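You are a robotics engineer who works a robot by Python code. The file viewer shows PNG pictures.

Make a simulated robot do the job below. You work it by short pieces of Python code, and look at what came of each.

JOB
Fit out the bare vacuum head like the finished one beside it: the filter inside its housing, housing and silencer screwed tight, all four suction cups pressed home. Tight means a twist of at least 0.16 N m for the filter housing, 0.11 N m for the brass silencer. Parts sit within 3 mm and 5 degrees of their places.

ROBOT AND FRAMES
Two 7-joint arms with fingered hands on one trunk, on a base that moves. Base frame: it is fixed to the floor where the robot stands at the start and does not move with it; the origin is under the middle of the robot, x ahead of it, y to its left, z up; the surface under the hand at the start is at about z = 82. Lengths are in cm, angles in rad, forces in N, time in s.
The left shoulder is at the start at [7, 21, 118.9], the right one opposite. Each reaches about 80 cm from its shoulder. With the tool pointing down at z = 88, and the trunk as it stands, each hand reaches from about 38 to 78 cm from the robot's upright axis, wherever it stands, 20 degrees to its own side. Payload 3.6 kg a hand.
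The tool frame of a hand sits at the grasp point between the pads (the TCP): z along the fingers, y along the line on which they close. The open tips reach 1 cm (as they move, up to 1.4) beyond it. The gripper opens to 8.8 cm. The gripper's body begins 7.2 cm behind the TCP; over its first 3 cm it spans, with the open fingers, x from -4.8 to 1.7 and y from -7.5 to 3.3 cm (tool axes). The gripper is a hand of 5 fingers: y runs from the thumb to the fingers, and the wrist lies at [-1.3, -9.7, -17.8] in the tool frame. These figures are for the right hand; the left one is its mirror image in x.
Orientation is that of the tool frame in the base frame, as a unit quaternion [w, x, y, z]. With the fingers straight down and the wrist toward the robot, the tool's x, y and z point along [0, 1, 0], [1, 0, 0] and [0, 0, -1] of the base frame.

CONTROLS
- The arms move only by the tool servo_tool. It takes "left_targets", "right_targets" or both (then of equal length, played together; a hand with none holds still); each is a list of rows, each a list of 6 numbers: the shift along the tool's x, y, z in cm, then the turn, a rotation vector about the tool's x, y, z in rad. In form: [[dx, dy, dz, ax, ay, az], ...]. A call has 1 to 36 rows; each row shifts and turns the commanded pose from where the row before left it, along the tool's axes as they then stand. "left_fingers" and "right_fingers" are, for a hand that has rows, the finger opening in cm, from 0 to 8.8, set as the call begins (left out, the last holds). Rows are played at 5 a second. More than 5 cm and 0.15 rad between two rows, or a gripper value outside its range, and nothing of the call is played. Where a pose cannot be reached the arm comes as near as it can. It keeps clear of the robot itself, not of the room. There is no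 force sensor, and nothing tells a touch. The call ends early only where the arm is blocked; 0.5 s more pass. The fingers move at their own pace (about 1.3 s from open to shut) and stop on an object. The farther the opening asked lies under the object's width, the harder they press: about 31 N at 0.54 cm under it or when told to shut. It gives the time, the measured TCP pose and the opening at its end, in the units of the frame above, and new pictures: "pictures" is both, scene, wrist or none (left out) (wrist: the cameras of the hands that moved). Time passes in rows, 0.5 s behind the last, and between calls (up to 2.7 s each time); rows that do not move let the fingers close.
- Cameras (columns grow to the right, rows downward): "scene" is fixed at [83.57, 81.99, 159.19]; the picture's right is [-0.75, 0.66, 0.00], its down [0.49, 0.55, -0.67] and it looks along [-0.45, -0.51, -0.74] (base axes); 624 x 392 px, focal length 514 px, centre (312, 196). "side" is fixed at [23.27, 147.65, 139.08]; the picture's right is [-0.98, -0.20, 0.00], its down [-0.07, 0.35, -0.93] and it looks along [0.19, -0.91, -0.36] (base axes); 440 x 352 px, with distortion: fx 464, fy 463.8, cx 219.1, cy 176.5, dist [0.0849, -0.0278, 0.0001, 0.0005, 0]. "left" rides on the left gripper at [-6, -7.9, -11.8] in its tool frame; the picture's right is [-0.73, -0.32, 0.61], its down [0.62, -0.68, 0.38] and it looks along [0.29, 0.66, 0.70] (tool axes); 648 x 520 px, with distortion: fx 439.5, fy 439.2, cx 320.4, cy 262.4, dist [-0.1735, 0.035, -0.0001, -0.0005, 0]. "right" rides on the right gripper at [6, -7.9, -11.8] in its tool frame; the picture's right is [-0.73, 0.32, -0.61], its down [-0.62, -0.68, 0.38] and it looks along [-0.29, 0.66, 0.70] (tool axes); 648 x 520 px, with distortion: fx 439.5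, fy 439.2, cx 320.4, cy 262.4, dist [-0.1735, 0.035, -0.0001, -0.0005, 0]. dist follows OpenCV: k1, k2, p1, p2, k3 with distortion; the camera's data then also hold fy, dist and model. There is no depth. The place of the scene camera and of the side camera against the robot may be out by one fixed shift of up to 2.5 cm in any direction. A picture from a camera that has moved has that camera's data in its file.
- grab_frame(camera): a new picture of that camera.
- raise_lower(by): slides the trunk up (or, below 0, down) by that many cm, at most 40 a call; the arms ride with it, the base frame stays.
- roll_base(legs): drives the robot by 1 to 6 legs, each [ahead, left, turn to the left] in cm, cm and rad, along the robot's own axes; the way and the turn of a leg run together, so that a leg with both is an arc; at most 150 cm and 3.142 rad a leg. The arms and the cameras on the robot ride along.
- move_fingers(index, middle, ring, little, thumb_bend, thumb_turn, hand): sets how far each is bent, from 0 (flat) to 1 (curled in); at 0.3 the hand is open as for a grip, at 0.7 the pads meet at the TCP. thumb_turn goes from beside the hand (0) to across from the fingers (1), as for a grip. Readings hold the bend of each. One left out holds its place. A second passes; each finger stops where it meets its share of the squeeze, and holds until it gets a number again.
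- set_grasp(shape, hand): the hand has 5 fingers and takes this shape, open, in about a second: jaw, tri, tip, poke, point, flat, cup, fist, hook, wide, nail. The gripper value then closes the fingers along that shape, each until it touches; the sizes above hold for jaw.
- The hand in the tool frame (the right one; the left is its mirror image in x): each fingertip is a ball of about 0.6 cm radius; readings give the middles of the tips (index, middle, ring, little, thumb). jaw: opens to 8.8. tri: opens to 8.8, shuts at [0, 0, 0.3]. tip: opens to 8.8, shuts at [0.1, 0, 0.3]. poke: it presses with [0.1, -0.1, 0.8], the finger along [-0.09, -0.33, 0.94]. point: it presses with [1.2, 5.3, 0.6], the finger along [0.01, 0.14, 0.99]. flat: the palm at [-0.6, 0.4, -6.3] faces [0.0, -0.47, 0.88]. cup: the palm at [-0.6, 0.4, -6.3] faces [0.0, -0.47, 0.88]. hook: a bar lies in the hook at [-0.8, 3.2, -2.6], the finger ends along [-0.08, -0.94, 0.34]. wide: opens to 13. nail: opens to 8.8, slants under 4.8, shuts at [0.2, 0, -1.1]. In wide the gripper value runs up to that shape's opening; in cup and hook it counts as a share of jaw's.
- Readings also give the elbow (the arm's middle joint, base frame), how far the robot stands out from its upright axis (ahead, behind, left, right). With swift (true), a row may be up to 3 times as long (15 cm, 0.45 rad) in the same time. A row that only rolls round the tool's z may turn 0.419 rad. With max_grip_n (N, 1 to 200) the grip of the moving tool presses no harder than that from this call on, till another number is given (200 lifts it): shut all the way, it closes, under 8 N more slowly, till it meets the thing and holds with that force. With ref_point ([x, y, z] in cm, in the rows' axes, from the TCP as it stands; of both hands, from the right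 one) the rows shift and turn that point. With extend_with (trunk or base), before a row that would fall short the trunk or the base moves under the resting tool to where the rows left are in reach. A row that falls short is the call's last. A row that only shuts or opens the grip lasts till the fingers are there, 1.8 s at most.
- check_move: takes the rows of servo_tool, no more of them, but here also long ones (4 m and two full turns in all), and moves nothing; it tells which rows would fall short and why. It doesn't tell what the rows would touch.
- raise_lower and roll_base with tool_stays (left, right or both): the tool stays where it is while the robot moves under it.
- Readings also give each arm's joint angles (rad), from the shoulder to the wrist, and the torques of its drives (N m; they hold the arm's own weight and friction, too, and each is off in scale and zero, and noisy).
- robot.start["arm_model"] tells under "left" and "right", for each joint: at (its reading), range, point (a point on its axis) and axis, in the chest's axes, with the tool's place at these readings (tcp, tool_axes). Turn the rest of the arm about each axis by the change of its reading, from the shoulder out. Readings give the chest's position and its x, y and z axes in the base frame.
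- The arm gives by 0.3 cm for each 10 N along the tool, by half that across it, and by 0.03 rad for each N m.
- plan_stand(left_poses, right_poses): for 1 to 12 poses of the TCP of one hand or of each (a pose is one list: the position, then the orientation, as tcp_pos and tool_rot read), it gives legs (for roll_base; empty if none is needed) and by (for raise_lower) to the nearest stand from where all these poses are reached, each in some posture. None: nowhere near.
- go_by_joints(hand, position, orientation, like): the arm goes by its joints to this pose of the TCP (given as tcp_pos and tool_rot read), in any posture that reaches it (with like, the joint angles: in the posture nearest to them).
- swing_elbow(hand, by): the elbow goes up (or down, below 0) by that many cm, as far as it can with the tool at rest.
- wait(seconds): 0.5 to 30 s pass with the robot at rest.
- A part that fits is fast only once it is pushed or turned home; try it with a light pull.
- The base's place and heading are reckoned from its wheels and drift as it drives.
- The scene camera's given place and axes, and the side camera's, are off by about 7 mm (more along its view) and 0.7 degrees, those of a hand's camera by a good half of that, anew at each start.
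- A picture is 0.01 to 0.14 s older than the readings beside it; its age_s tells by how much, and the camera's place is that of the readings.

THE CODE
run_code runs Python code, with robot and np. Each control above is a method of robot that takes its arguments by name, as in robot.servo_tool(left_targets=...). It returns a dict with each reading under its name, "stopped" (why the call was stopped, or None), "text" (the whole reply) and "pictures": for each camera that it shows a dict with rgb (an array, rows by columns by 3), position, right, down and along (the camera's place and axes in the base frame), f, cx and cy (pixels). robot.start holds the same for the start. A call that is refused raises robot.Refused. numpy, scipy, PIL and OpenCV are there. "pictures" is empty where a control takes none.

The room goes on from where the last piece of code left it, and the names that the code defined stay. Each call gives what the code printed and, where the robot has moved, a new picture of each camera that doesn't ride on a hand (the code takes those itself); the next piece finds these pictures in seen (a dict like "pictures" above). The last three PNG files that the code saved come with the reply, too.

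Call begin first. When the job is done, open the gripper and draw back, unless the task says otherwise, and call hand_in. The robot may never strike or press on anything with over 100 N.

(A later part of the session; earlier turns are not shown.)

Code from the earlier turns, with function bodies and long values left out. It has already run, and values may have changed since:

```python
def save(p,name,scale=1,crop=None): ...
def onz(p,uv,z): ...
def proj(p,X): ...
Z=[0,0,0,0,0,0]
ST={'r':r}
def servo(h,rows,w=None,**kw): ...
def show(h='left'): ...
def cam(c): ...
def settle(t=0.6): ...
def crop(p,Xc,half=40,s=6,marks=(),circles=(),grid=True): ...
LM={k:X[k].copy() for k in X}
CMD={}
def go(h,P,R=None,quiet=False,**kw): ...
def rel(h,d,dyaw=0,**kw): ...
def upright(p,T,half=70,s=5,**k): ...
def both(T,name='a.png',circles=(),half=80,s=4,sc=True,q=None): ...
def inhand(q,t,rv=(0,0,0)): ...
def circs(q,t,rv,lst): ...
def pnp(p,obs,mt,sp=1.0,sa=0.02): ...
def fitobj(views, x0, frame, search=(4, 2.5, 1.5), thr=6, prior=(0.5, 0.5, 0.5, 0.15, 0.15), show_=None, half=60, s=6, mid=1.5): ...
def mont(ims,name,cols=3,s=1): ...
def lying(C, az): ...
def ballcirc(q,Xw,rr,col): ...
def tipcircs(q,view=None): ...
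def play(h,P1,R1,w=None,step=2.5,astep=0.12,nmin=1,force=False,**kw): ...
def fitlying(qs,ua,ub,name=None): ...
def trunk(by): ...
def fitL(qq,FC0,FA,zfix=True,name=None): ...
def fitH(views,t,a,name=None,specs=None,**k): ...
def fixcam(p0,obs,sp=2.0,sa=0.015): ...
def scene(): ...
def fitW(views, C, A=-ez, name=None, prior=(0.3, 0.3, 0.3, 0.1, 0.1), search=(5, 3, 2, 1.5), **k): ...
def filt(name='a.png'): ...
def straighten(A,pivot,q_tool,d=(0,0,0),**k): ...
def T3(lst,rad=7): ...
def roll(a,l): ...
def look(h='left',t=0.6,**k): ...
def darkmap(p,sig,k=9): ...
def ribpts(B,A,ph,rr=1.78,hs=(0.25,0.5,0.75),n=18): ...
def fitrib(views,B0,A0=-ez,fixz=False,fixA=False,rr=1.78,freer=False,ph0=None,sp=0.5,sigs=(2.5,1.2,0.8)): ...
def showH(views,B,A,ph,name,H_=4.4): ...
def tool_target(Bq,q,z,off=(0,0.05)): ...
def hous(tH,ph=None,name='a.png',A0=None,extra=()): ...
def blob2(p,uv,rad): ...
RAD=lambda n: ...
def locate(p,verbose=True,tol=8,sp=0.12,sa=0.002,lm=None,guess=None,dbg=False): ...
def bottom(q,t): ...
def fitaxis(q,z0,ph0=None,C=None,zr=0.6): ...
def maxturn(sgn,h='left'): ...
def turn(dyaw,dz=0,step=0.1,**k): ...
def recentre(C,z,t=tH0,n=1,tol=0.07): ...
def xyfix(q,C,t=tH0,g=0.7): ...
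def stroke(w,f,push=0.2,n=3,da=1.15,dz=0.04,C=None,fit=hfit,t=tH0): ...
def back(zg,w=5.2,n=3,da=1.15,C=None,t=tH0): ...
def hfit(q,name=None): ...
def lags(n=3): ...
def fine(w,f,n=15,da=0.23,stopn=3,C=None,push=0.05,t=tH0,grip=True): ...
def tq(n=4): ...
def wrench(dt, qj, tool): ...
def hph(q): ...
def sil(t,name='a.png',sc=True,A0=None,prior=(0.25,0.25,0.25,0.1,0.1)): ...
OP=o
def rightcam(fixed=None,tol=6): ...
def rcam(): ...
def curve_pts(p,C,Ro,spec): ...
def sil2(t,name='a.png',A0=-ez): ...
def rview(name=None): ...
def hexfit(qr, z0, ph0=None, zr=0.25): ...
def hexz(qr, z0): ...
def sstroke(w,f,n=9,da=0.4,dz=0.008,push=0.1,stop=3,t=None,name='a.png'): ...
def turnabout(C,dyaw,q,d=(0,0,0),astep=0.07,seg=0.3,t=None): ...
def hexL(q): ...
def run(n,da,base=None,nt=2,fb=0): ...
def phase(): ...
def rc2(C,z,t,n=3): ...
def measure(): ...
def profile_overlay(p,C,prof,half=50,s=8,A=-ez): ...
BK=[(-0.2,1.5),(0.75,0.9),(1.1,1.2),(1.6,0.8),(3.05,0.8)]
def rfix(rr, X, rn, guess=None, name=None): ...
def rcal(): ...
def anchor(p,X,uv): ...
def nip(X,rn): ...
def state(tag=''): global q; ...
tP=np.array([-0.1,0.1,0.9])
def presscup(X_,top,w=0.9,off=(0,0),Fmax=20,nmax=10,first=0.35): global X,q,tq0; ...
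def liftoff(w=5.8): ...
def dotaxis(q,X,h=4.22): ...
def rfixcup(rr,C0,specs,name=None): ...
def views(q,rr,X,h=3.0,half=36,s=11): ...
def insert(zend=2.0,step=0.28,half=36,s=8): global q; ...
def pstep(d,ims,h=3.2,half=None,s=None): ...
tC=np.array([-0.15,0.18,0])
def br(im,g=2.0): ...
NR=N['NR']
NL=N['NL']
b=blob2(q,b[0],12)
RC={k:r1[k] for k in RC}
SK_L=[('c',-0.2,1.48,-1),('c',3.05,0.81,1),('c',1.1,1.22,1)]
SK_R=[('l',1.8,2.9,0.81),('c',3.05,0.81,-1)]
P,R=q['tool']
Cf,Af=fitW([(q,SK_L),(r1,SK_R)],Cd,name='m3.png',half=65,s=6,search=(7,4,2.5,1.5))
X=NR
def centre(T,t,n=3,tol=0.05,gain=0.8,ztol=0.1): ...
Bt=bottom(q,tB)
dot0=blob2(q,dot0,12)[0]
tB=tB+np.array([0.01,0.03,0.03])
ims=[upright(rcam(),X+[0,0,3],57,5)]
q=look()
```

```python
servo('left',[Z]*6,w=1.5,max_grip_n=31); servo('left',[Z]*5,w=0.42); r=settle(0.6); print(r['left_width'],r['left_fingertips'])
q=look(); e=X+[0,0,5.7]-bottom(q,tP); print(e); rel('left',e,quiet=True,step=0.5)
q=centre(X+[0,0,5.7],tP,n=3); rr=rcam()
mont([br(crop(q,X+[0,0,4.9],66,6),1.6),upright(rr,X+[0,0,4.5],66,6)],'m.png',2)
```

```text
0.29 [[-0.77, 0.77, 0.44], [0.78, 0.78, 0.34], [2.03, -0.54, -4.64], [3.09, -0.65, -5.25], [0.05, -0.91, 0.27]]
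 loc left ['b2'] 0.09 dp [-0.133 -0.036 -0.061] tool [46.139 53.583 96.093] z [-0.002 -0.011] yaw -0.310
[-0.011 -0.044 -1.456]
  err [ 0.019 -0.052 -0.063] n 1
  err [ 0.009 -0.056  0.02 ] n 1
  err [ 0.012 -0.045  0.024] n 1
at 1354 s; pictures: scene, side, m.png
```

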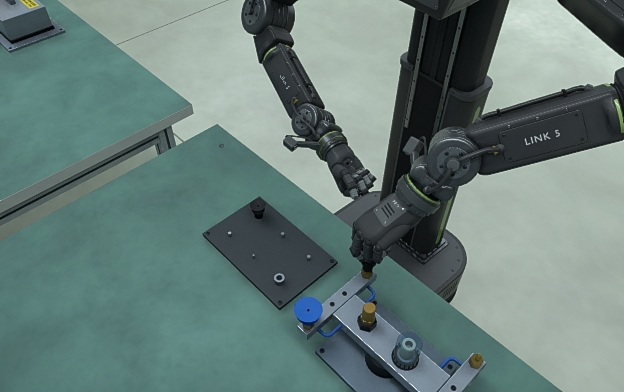

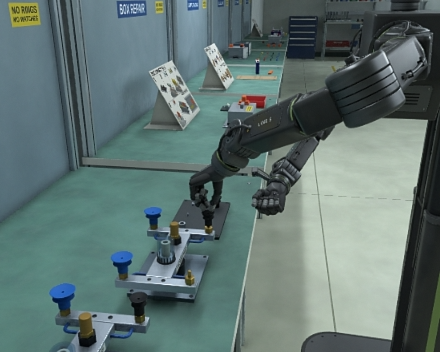

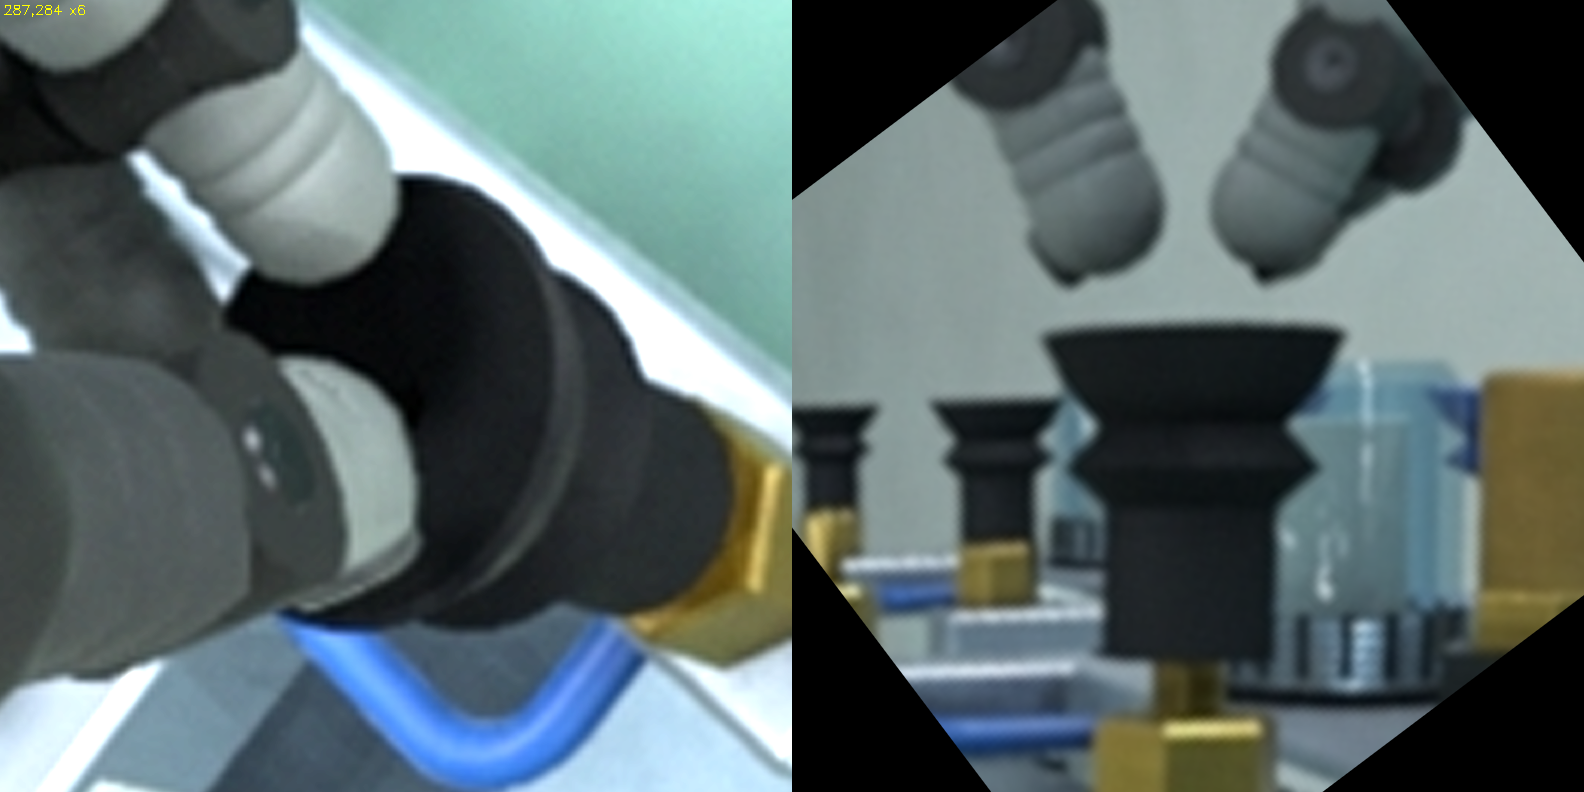

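```python
tP=np.array([-0.1,-0.1,0.9])
q=centre(X+[0,0,5.55],tP,n=3); tq0=tq(3); ims=[]
def pressloop(ims,Fmax=20,nmax=9):
    for i in range(nmax):
        q_=bottom(q,tP)-X; c=np.clip(-0.4*q_[:2],-0.06,0.06)
        W=pstep([c[0],c[1],-0.28],ims)
        if W[2]<-Fmax or CMD['left'][0][2]-q['tool'][0][2]<-1.0 or (bottom(q,tP)-X)[2]<4.2: break
pressloop(ims); mont(ims[-8:],'m2.png',4)
```

```text
err [ 0.203 -0.107 -0.126] n 1
  err [-0.002  0.011 -0.017] n 1
tip [ 0.011 -0.024  5.31 ] cmd-true z 0.25 F [-0.3  0.1  0.3] w 0.29 tips [[-0.77, 0.77, 0.44], [0.78, 0.78, 0.34], [0.05, -0.91, 0.27]] None
tip [-0.03  -0.129  5.182] cmd-true z 0.10 F [ 0.8  0.2 -3.9] w 0.66 tips [[-0.71, 0.78, 0.31], [0.78, 0.78, 0.34], [-0.01, -0.87, 0.19]] None
tip [-0.023 -0.054  5.122] cmd-true z -0.12 F [-1.1  0.3 -8.8] w 0.24 tips [[-0.66, 0.85, 0.32], [0.68, 0.78, 0.44], [-0.03, -0.97, 0.27]] None
tip [-0.069 -0.046  4.79 ] cmd-true z -0.07 F [ 1.6 -1.1 -9.6] w 0.56 tips [[-0.79, 0.79, 0.21], [0.8, 0.77, 0.37], [-0.03, -0.97, 0.27]] None
tip [-0.051 -0.044  4.596] cmd-true z -0.16 F [  4.6  -1.7 -13.8] w 0.57 tips [[-0.77, 0.85, 0.31], [0.64, 0.79, 0.32], [0.0, -0.9, 0.27]] None
tip [-0.038 -0.129  4.542] cmd-true z -0.38 F [  5.2  -0.5 -16. ] w 0.47 tips [[-0.77, 0.85, 0.31], [0.83, 0.75, 0.26], [0.0, -0.81, 0.32]] None
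tip [-0.151 -0.102  4.653] cmd-true z -0.77 F [  5.6  -1.6 -22.8] w 0.54 tips [[-0.77, 0.85, 0.31], [0.78, 0.83, 0.33], [-0.03, -0.91, 0.19]] None
at 1370 s; pictures: scene, side, m2.png
```

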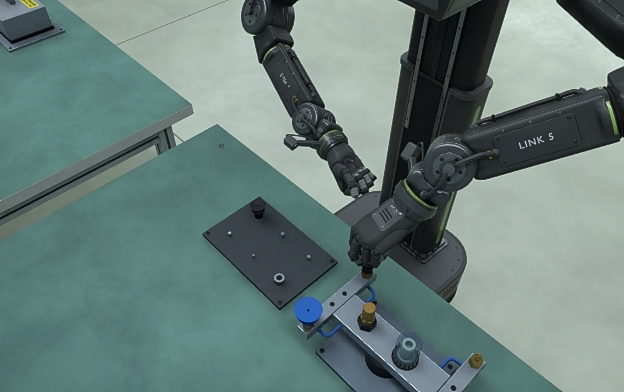

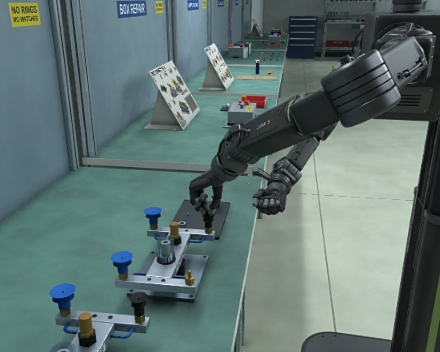

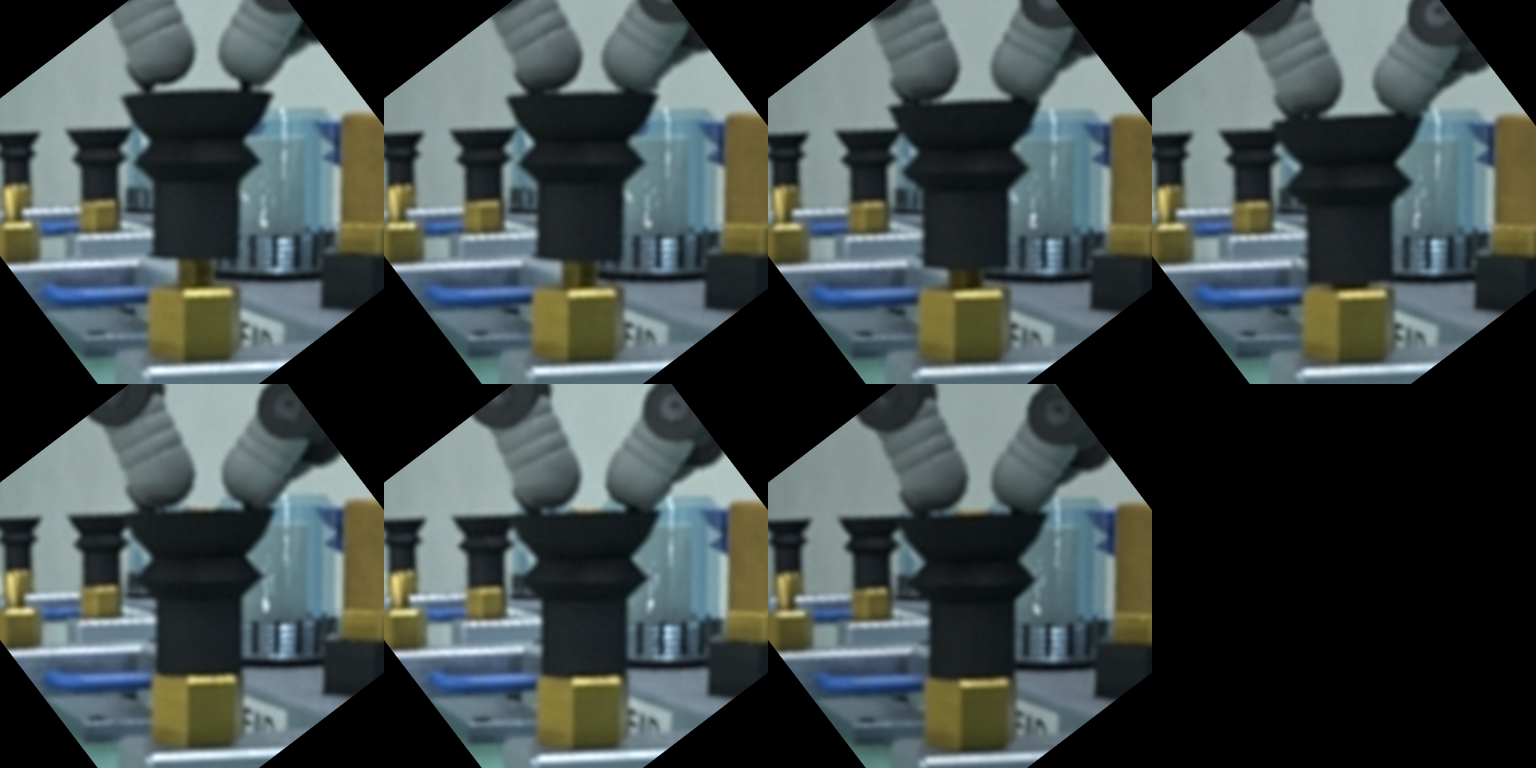

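```python
liftoff(4.4); q=look(); rr=rcam()
Cf,Af=fitW([(q,SK_L[:1]),(rr,SK_R[:1]+[('c',-0.2,1.46,-1)])],NR+[0,0,4.3],name='m3.png',half=65,s=6)
print(dotaxis(q,NR),Cf-NR,Af)
rel('left',[0,0,2],quiet=True)
ROBS=(CMD['right'][0].copy(),CMD['right'][1].copy())
go('right',[27,43,90],step=2)
C=LM['kA'].copy()
go('left',[C[0]+1,C[1]+6,97],-0.3,w=4.4,max_grip_n=7)
go('left',[C[0]+0.1,C[1]+0.2,91],-0.3)
q=look(); save(q,'l.png')
```

```text
loc left ['b2', 'h1', 'h2', 'cFL'] 0.32 dp [-0.027 -0.065  0.049] tool [46.288 53.658 96.107] z [-0.003 -0.011] yaw -0.308
 fit [-0.008 -0.    -0.028 -0.014  0.016] n 54 inl 44 med px 0.14
[ 0.003 -0.008  4.242] [-0.    -0.008  4.328] [ 0.014  0.016 -1.   ]
right t 1377.0 P [27.12 42.93 90.05] yaw 1.468 zaxis [0.186 0.846 0.5  ] w 0.02 stop None
left t 1379.2 P [50.58 34.32 97.15] yaw -0.307 zaxis [-0.004 -0.008 -1.   ] w 4.35 stop None
left t 1380.5 P [49.65 28.08 91.26] yaw -0.308 zaxis [-0.004 -0.008 -1.   ] w 4.35 stop None
 loc left ['kA'] 0.03 dp [-0.072 -0.079 -0.054] tool [49.477 28.039 91.13 ] z [-0.003 -0.011] yaw -0.310
at 1381 s; pictures: scene, side, m3.png, l.png
```

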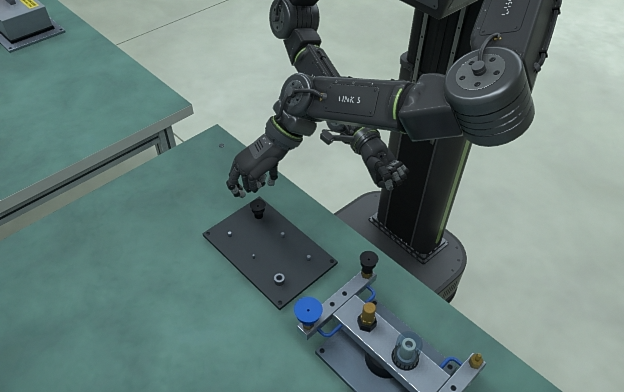

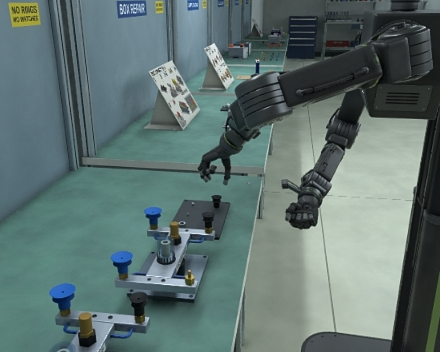

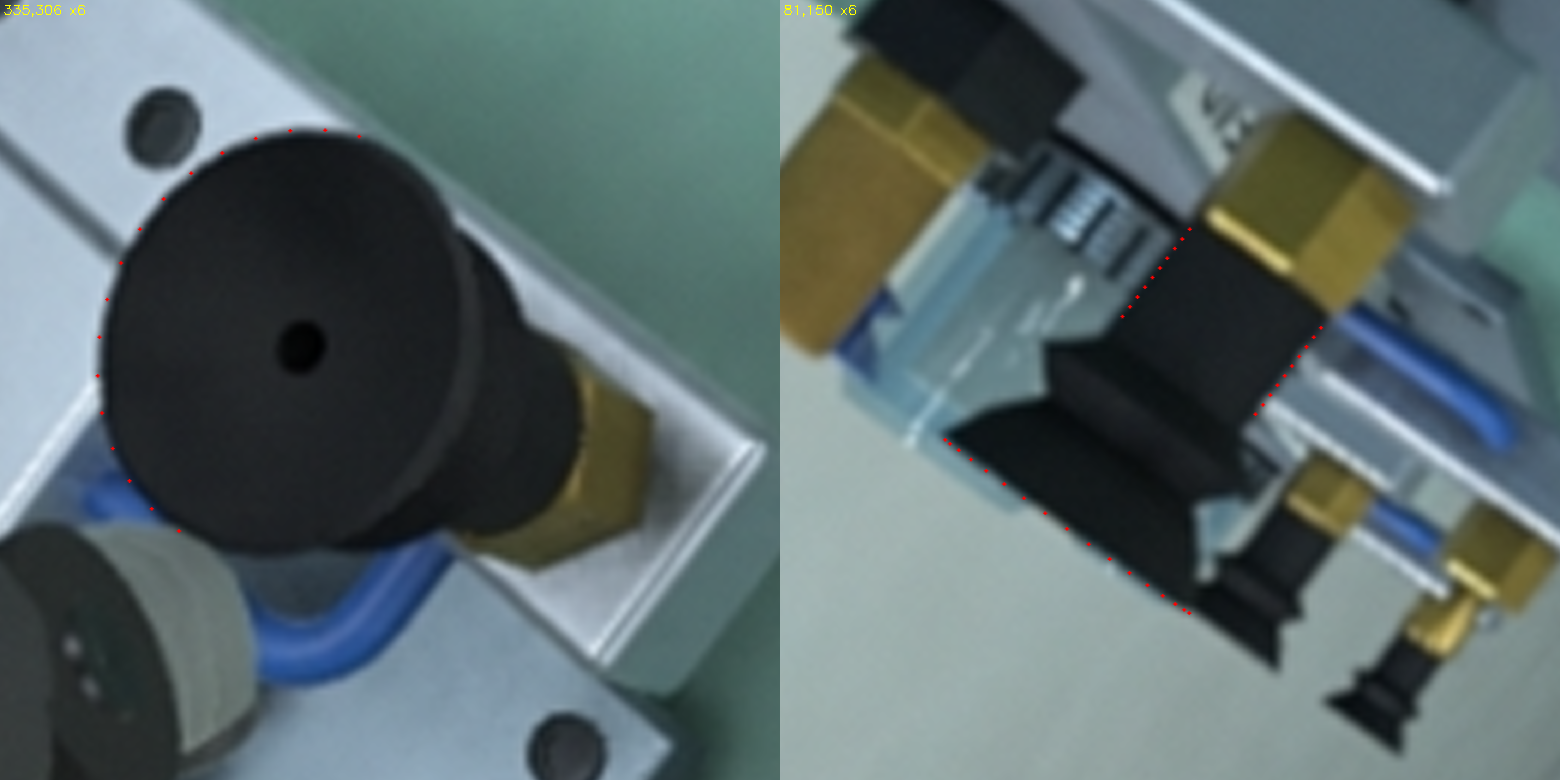

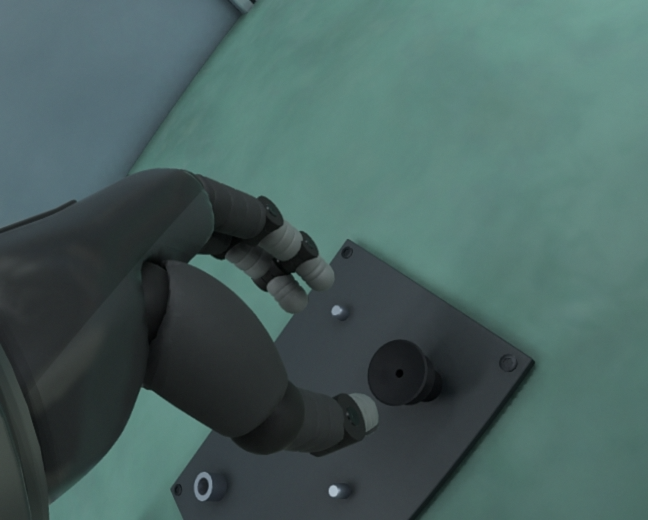

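```python
LM['cNR']=NR+[0,0,4.23]
go('left',[C[0]+0.1,C[1]+0.3,88.4],-0.3)
q=centre([C[0],C[1],88.3],tC,tol=0.07)
rel('left',[0,0,-1.7],step=0.6,quiet=True)
q=centre([C[0],C[1],86.6],tC,n=1)
rel('left',[0,0,-1.45],step=0.5,quiet=True)
q=centre([C[0],C[1],85.14],tC,n=3,tol=0.07); show('left'); print(blob2(q,proj(q,C),12))
mont([q['rgb'],br(profile_overlay(q,C,BK,half=65,s=4)),upright(scene(),C-[0,0,1],32,8)],'m.png',3)
```

```text
left t 1382.0 P [49.51 28.42 88.45] yaw -0.308 zaxis [-0.004 -0.008 -1.   ] w 4.35 stop None
  err [-0.003 -0.091 -0.264] n 1
  err [-0.068 -0.06   0.066] n 1
  err [-0.013  0.071  0.133] n 1
  err [-0.106 -0.065  0.026] n 1
  err [-0.103  0.026  0.062] n 1
  err [-0.03  -0.012  0.037] n 1
left t 1390.0 P [49.66 28.2  85.23] yaw -0.308 zaxis [-0.003 -0.01  -1.   ] w 4.35 stop None
(array([320.881, 334.813]), 74.90625, 0.9957094111854284)
at 1390 s; pictures: scene, side, m.png
```

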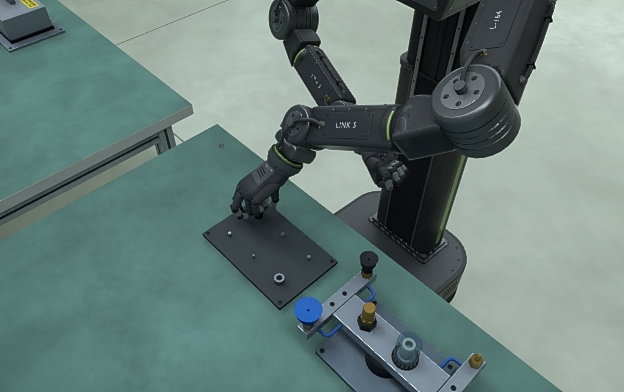

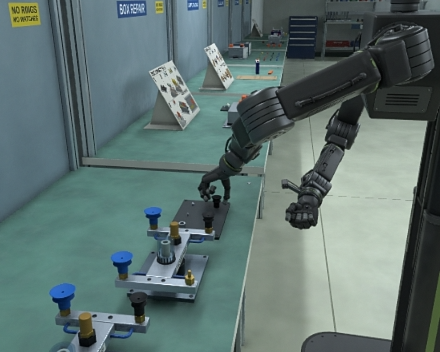

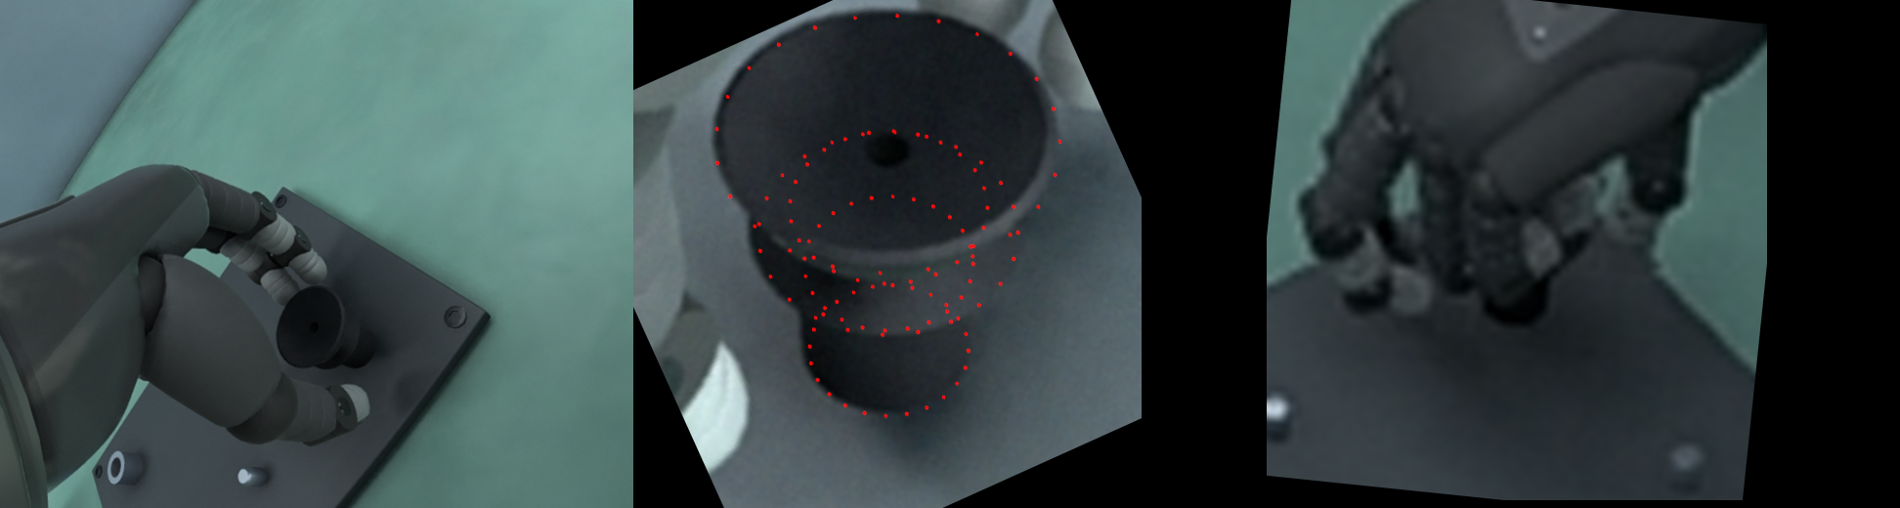

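```python
LM.pop('kA'); ims=[]; b=(np.array([321,334.]),)
def rep(tag):
    global b
    r=settle(0.6); p=cam('left'); bb=blob2(p,b[0],12); print(tag,bb,r['left_width'],np.array(r['left_fingertips'])[[0,1,4]].tolist()); ims.append(br(crop(p,(330,340),70,3)))
    if bb is not None: b=bb
for w in (3.2,2.6,2.25,1.9):
    servo('left',[Z]*4,w=w,max_grip_n=7); rep(w)
rel('left',[0,0,0.5],step=0.25,quiet=True); rep('up')
servo('left',[Z]*4,w=1.58,max_grip_n=7); rep('1.58')
rel('left',[0,0,1.8],step=0.4,quiet=True); settle(1.0); rep('off')
mont(ims[-4:],'m.png',4)
```

```text
3.2 (array([320.786, 335.119]), 73.75, 0.9939849879148372) 3.35 [[-0.82, 2.12, 0.38], [0.7, 2.2, 0.32], [-0.04, -2.35, 0.23]]
2.6 (array([319.998, 332.2  ]), 71.4375, 0.9906412313239591) 2.59 [[-0.73, 1.89, 0.29], [0.78, 1.85, 0.27], [-0.08, -2.01, 0.29]]
2.25 (array([320.195, 332.515]), 68.0, 0.9927483872996011) 2.4 [[-0.73, 1.64, 0.3], [0.68, 1.69, 0.29], [-0.01, -1.8, 0.19]]
1.9 (array([320.243, 329.993]), 69.71875, 0.9943520777087869) 2.01 [[-0.68, 1.59, 0.3], [0.69, 1.51, 0.33], [0.02, -1.41, 0.19]]
up (array([322.346, 329.627]), 61.75, 0.9926632879974685) 1.99 [[-0.71, 1.66, 0.34], [0.69, 1.51, 0.16], [0.06, -1.51, 0.25]]
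1.58 (array([323.465, 328.426]), 68.65625, 0.995036580589928) 1.87 [[-0.7, 1.59, 0.31], [0.7, 1.47, 0.23], [0.01, -1.42, 0.15]]
off (array([323.179, 329.371]), 67.28125, 0.9929185477501269) 1.83 [[-0.7, 1.59, 0.31], [0.7, 1.47, 0.23], [0.01, -1.42, 0.15]]
at 1404 s; pictures: scene, side, m.png
```

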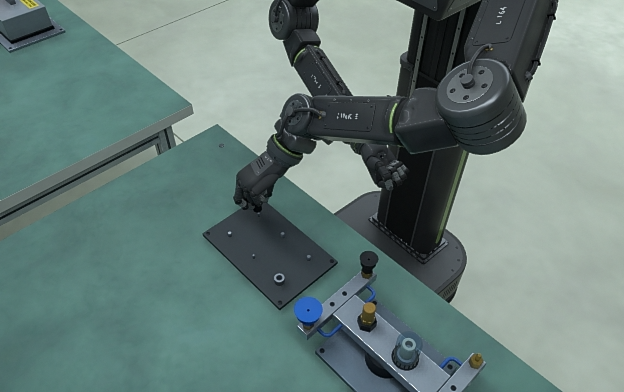

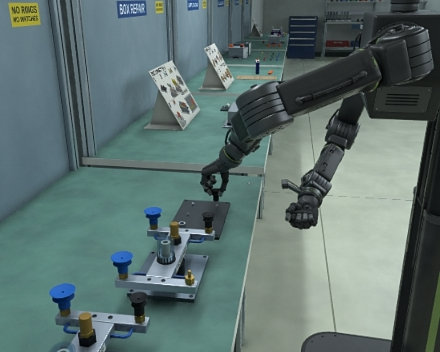

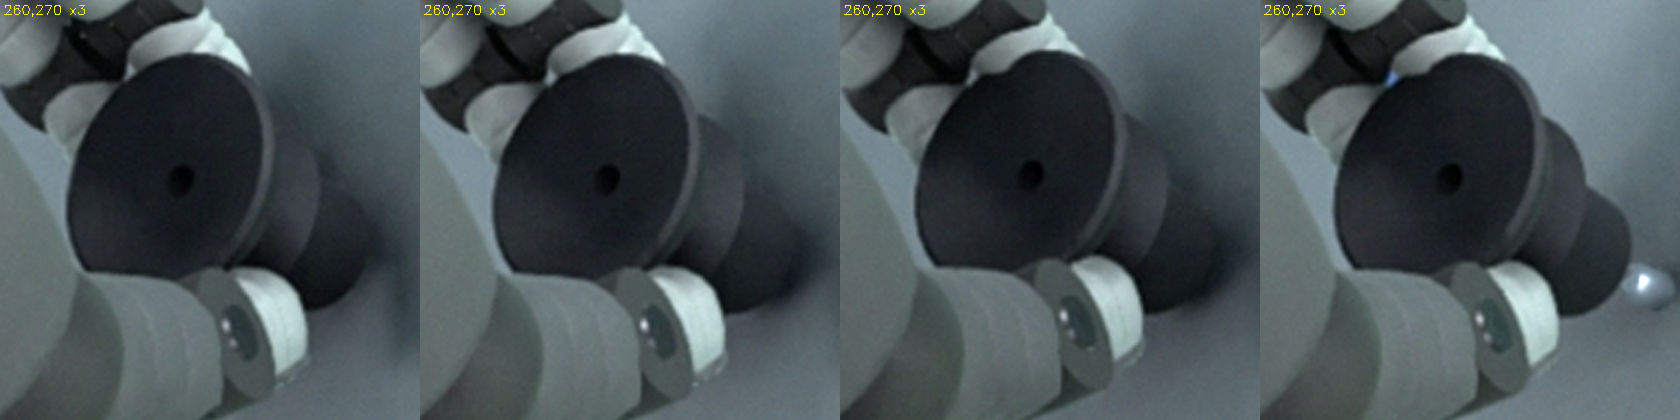

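```python
rel('left',[0,0,10.8],step=1.2,quiet=True)
go('left',[NL[0]-0.1,NL[1]+0.1,98.2],-0.3,step=1.6); rep('carried')
go('right',[30.7,54,92.7],OP[2],step=2)
go('left',[NL[0]-0.1,NL[1]+0.1,95.8],-0.3,step=0.7)
q=look(dbg=True); b=blob2(q,b[0],12); print(b,ST['r']['left_width'])
r1=rcal()
mont([q['rgb'],r1['rgb']],'m.png',2)
mont([crop(r1,NL+[0,0,1.5],35,10,circles=nip(NL,0.34)),crop(q,NL+[0,0,1.2],35,10,circles=nip(NL,0.34))],'m2.png')
```

```text
left t 1413.5 P [45.12 74.68 97.9 ] yaw -0.301 zaxis [ 0.002 -0.006 -1.   ] w 1.76 stop None
carried (array([323.85 , 330.199]), 64.46875, 0.9985086403213959) 1.76 [[-0.69, 1.5, 0.32], [0.71, 1.33, 0.31], [0.01, -1.42, 0.15]]
right t 1416.0 P [30.65 53.74 92.53] yaw 1.466 zaxis [0.184 0.845 0.503] w 0.02 stop None
left t 1417.4 P [45.12 74.61 95.62] yaw -0.301 zaxis [ 0.002 -0.006 -1.   ] w 1.77 stop None
b2 [-2.473  1.691] 0.9603213203929636 0.9966321559601093
h1 [-1.945  1.419] 1.1409846075600072 0.996242844271567
h2 [-2.104  1.521] 1.1285382329545903 0.9978386312095087
 loc left ['b2', 'h1', 'h2'] 0.20 dp [-0.072 -0.122  0.009] tool [45.148 74.551 95.513] z [ 0.002 -0.008] yaw -0.304
(array([324.052, 330.298]), 65.21875, 0.9982110768630039) 1.77
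at 1418 s; pictures: scene, side, m.png, m2.png
```

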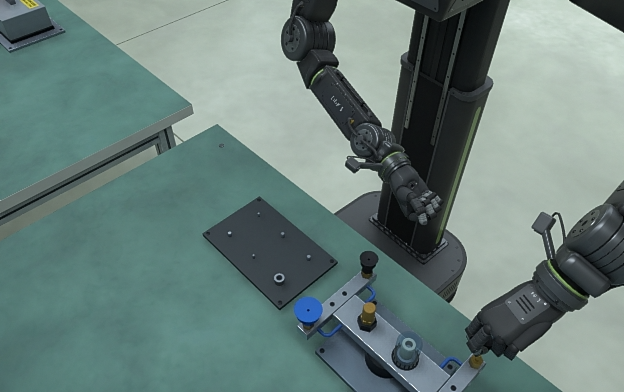

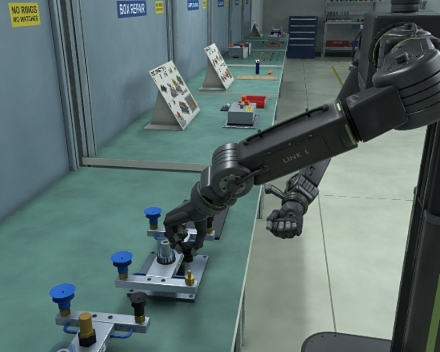

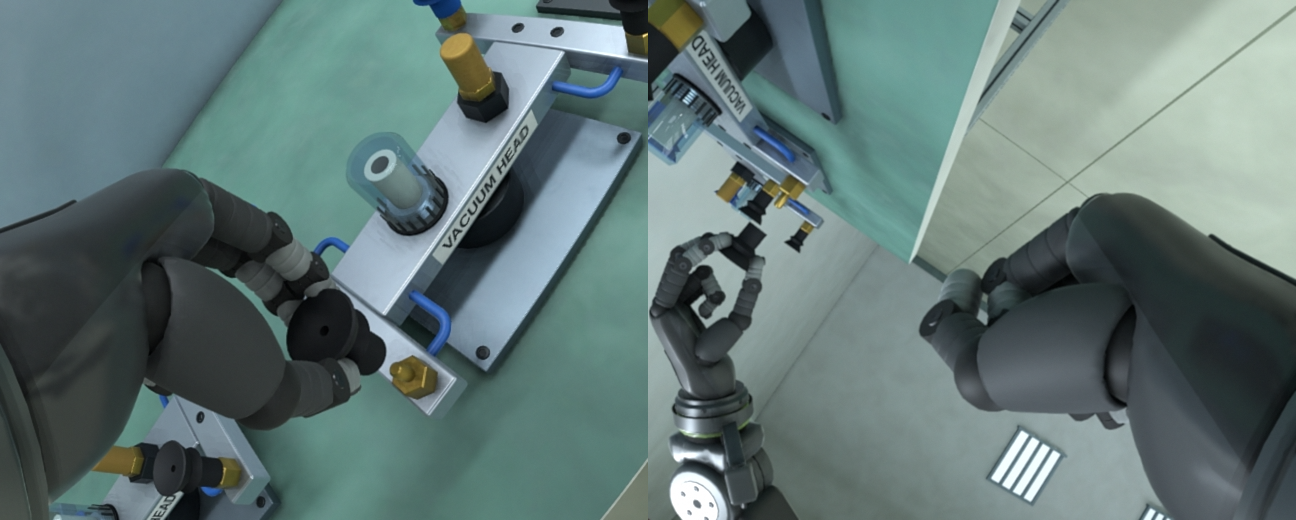

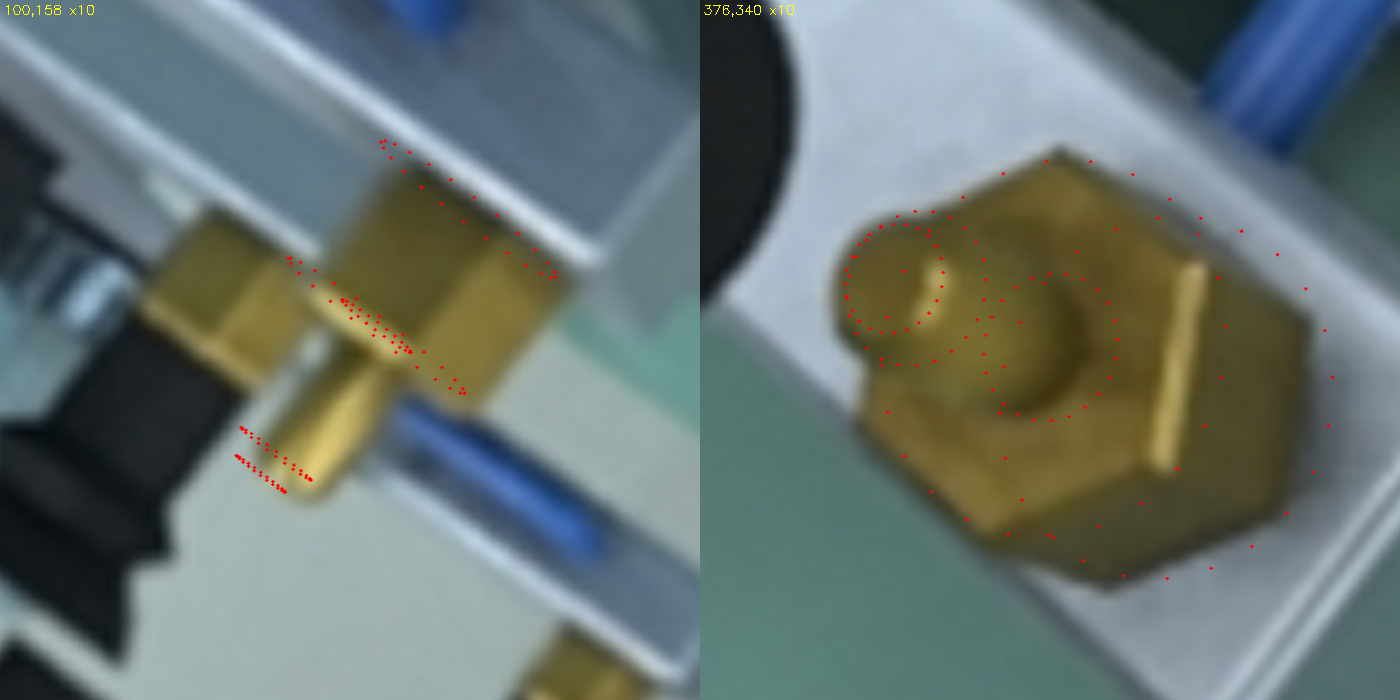

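```python
X=onz(q,proj(q,NL+[0,0,1.2])+[-2.3,-0.1],NL[2]+1.2)-[0,0,1.2]; print(X-NL)
r1=anchor(r1,X+[0,0,1.2],proj(r1,NL+[0,0,1.2])+[1.2,1.8]); RC={k:r1[k] for k in RC}
P,R=q['tool']; Cd=P+R@np.array([-0.25,0.25,-0.4])
Cf,Af=fitW([(q,SK_L),(r1,SK_R)],Cd,name='m3.png',half=65,s=6,search=(7,4,2.5,1.5))
print(Cf,Af,'in tool',R.T@(Cf-P),R.T@Af,'bottom',R.T@(Cf+3.05*Af-P), proj(q,Cf),b[0])
mont([crop(r1,X+[0,0,1.5],35,10,circles=nip(X,0.34)),crop(q,X+[0,0,1.2],35,10,circles=nip(X,0.34))],'m2.png')
```

```text
[0.094 0.071 0.   ]
anchor [ 0.221 -0.07  -0.048]
 fit [-0.076 -0.007  0.007  0.009  0.038] n 76 inl 71 med px 0.15
[45.304 74.165 95.909] [-0.009  0.038 -0.999] in tool [-0.324  0.266 -0.393] [ 0.04  -0.024  0.999] bottom [-0.203  0.192  2.654] [322.836 329.753] [324.052 330.298]
at 1418 s; pictures: m3.png, m2.png
```

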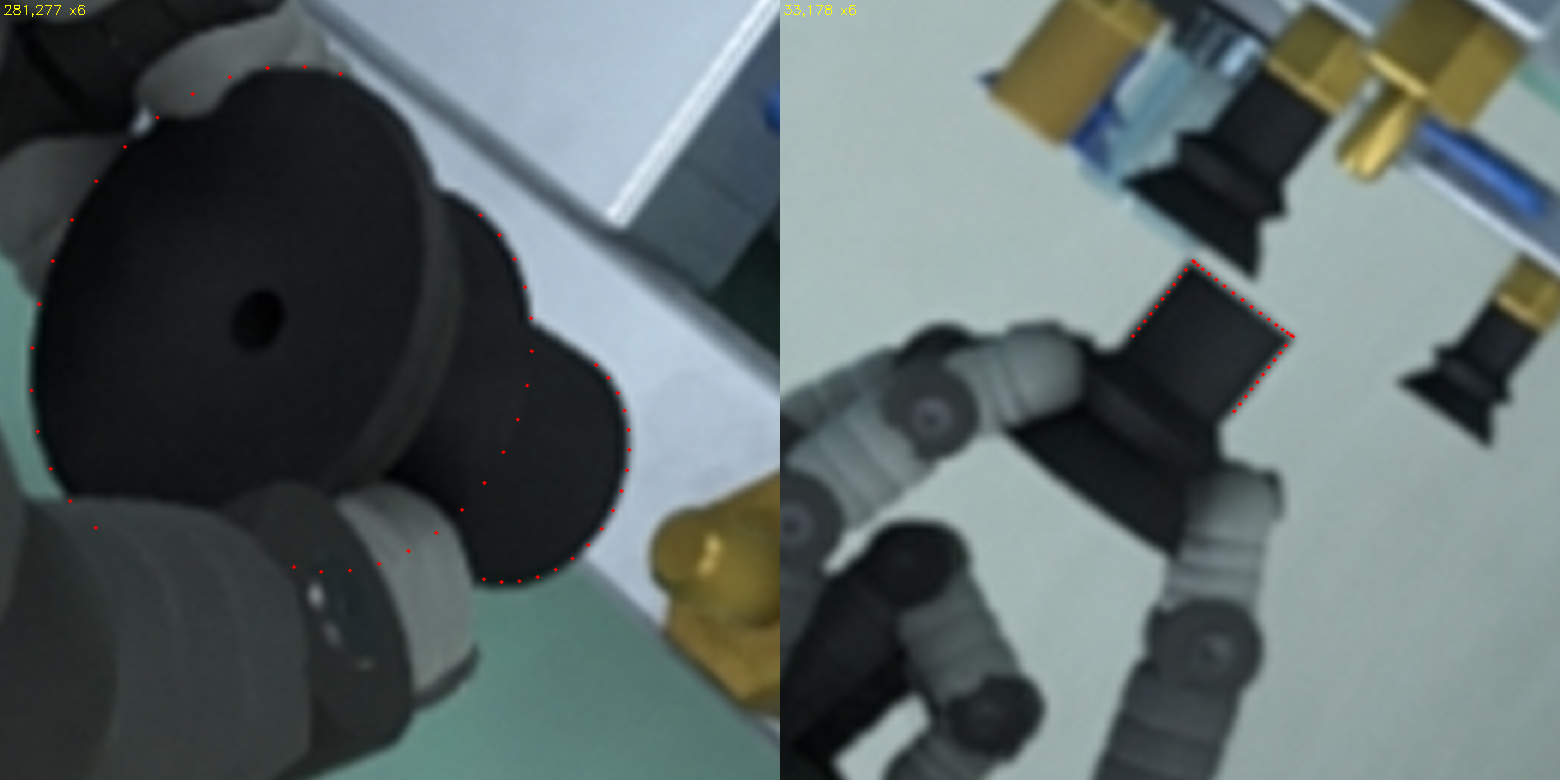

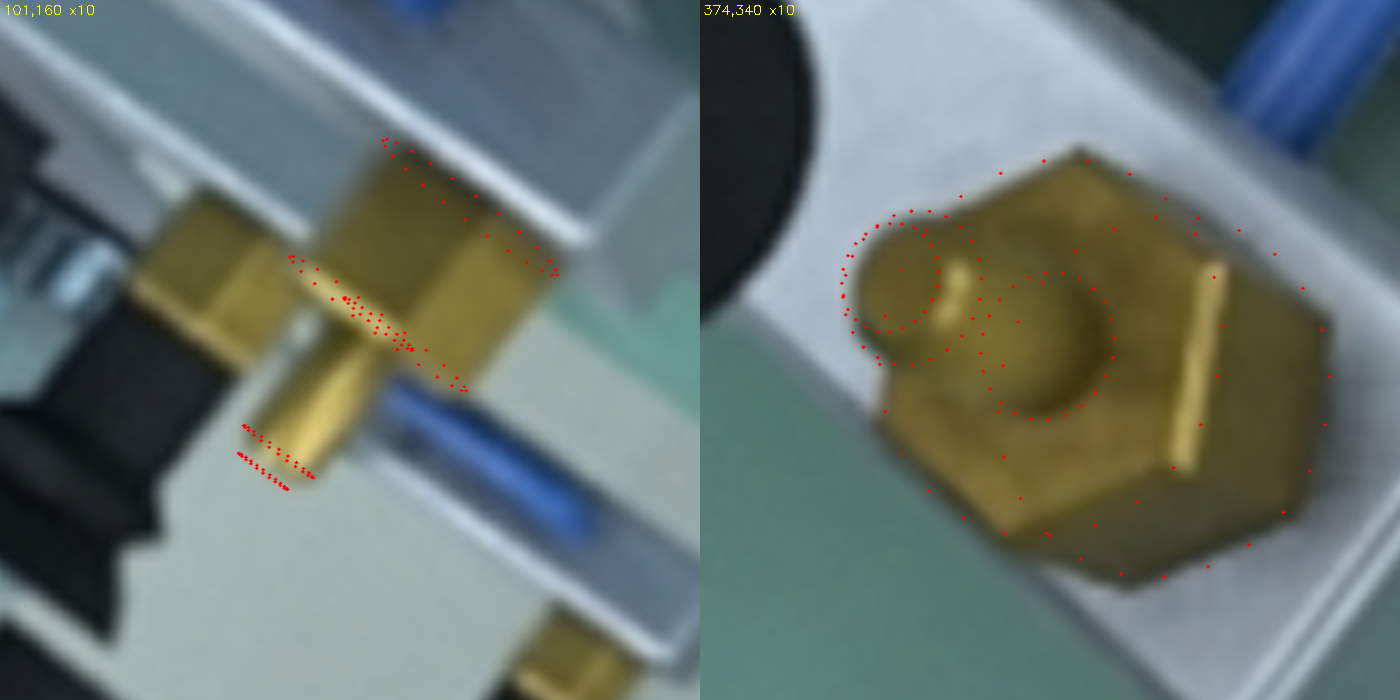

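```python
tB=np.array([-0.19,0.2,2.66]); dot0=b[0].copy()
Bt=bottom(q,tB)
straighten(Af,Bt,P,d=(X[0]-Bt[0],X[1]-Bt[1],-1.35),step=0.5)
q=centre([X[0],X[1],91.05],tB,n=4,gain=0.7); print(blob2(q,dot0,12))
views(q,rcam(),X,half=44,s=9)
```

```text
left t 1419.1 P [45.2  74.69 94.37] yaw -0.301 zaxis [ 0.006 -0.042 -0.999] w 1.87 stop None
  err [-0.087  0.093 -0.627] n 4
  err [-0.019  0.043 -0.147] n 4
  err [-0.069 -0.009  0.025] n 4
  err [-0.069 -0.011  0.023] n 4
  err [ 0.06   0.114 -0.017] n 4
(array([324.707, 329.727]), 66.625, 0.995324431048131)
at 1424 s; pictures: scene, side, m2.png
```

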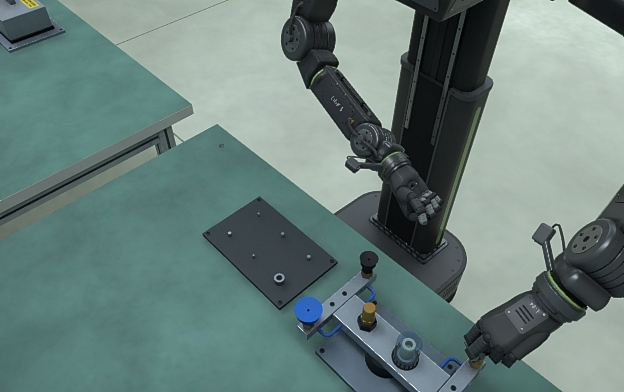

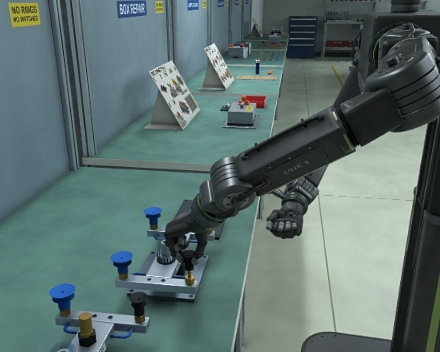

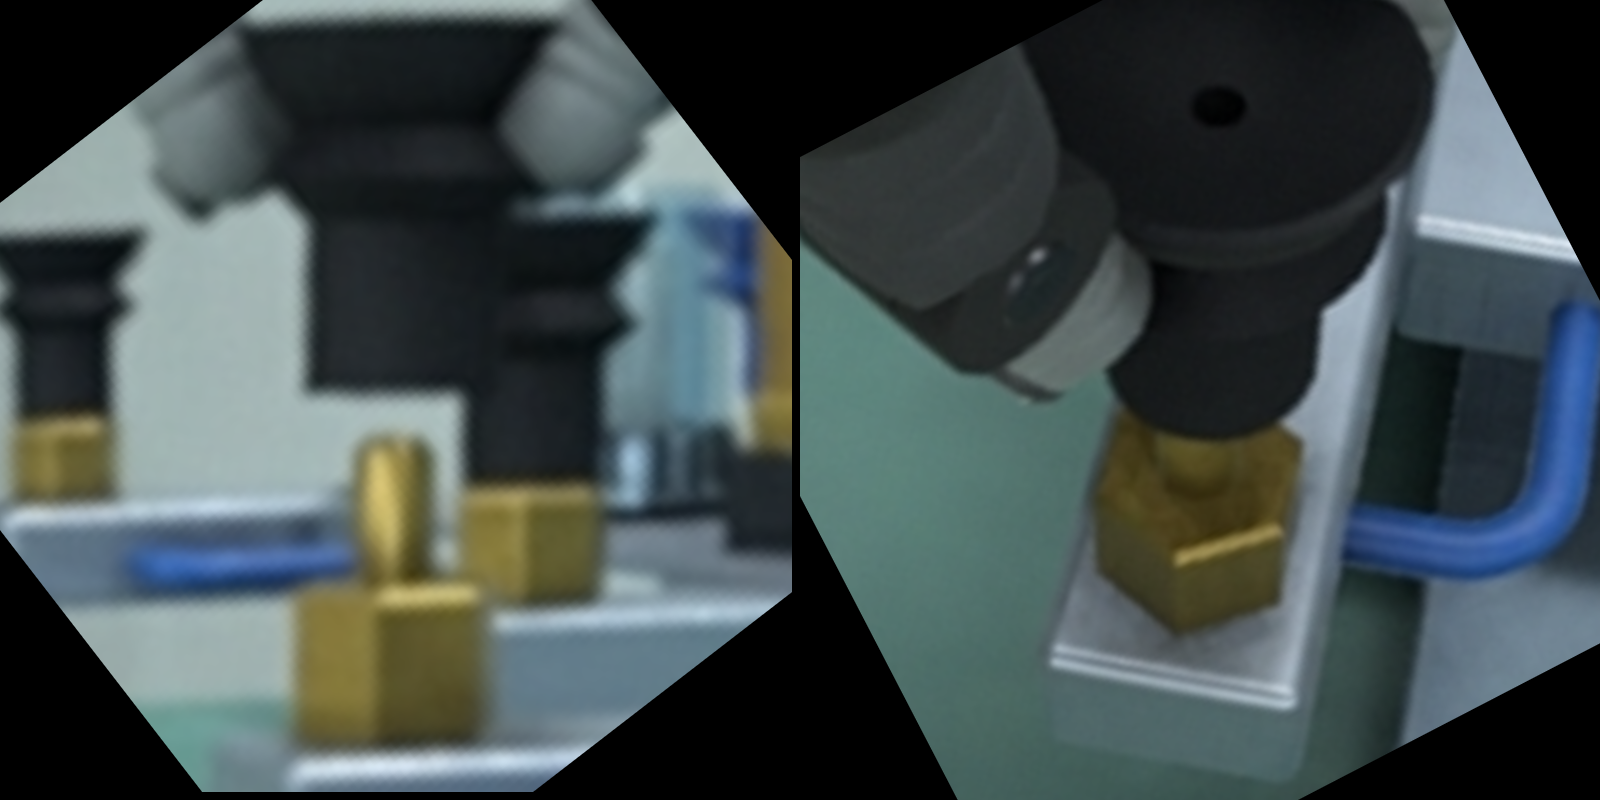

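```python
tB=tB+np.array([0.02,0.07,0]); 
rel('left',[-0.03,0.1,-0.05],quiet=True); dot0=blob2(q,dot0,12)[0]; state()
views(q,rcam(),X,half=44,s=9)
```

```text
bottom [ 0.051 -0.068  2.994] cmdz 93.88 dot [ 0.038 -0.001] w 1.79 n 4
at 1425 s; pictures: scene, side, m2.png
```

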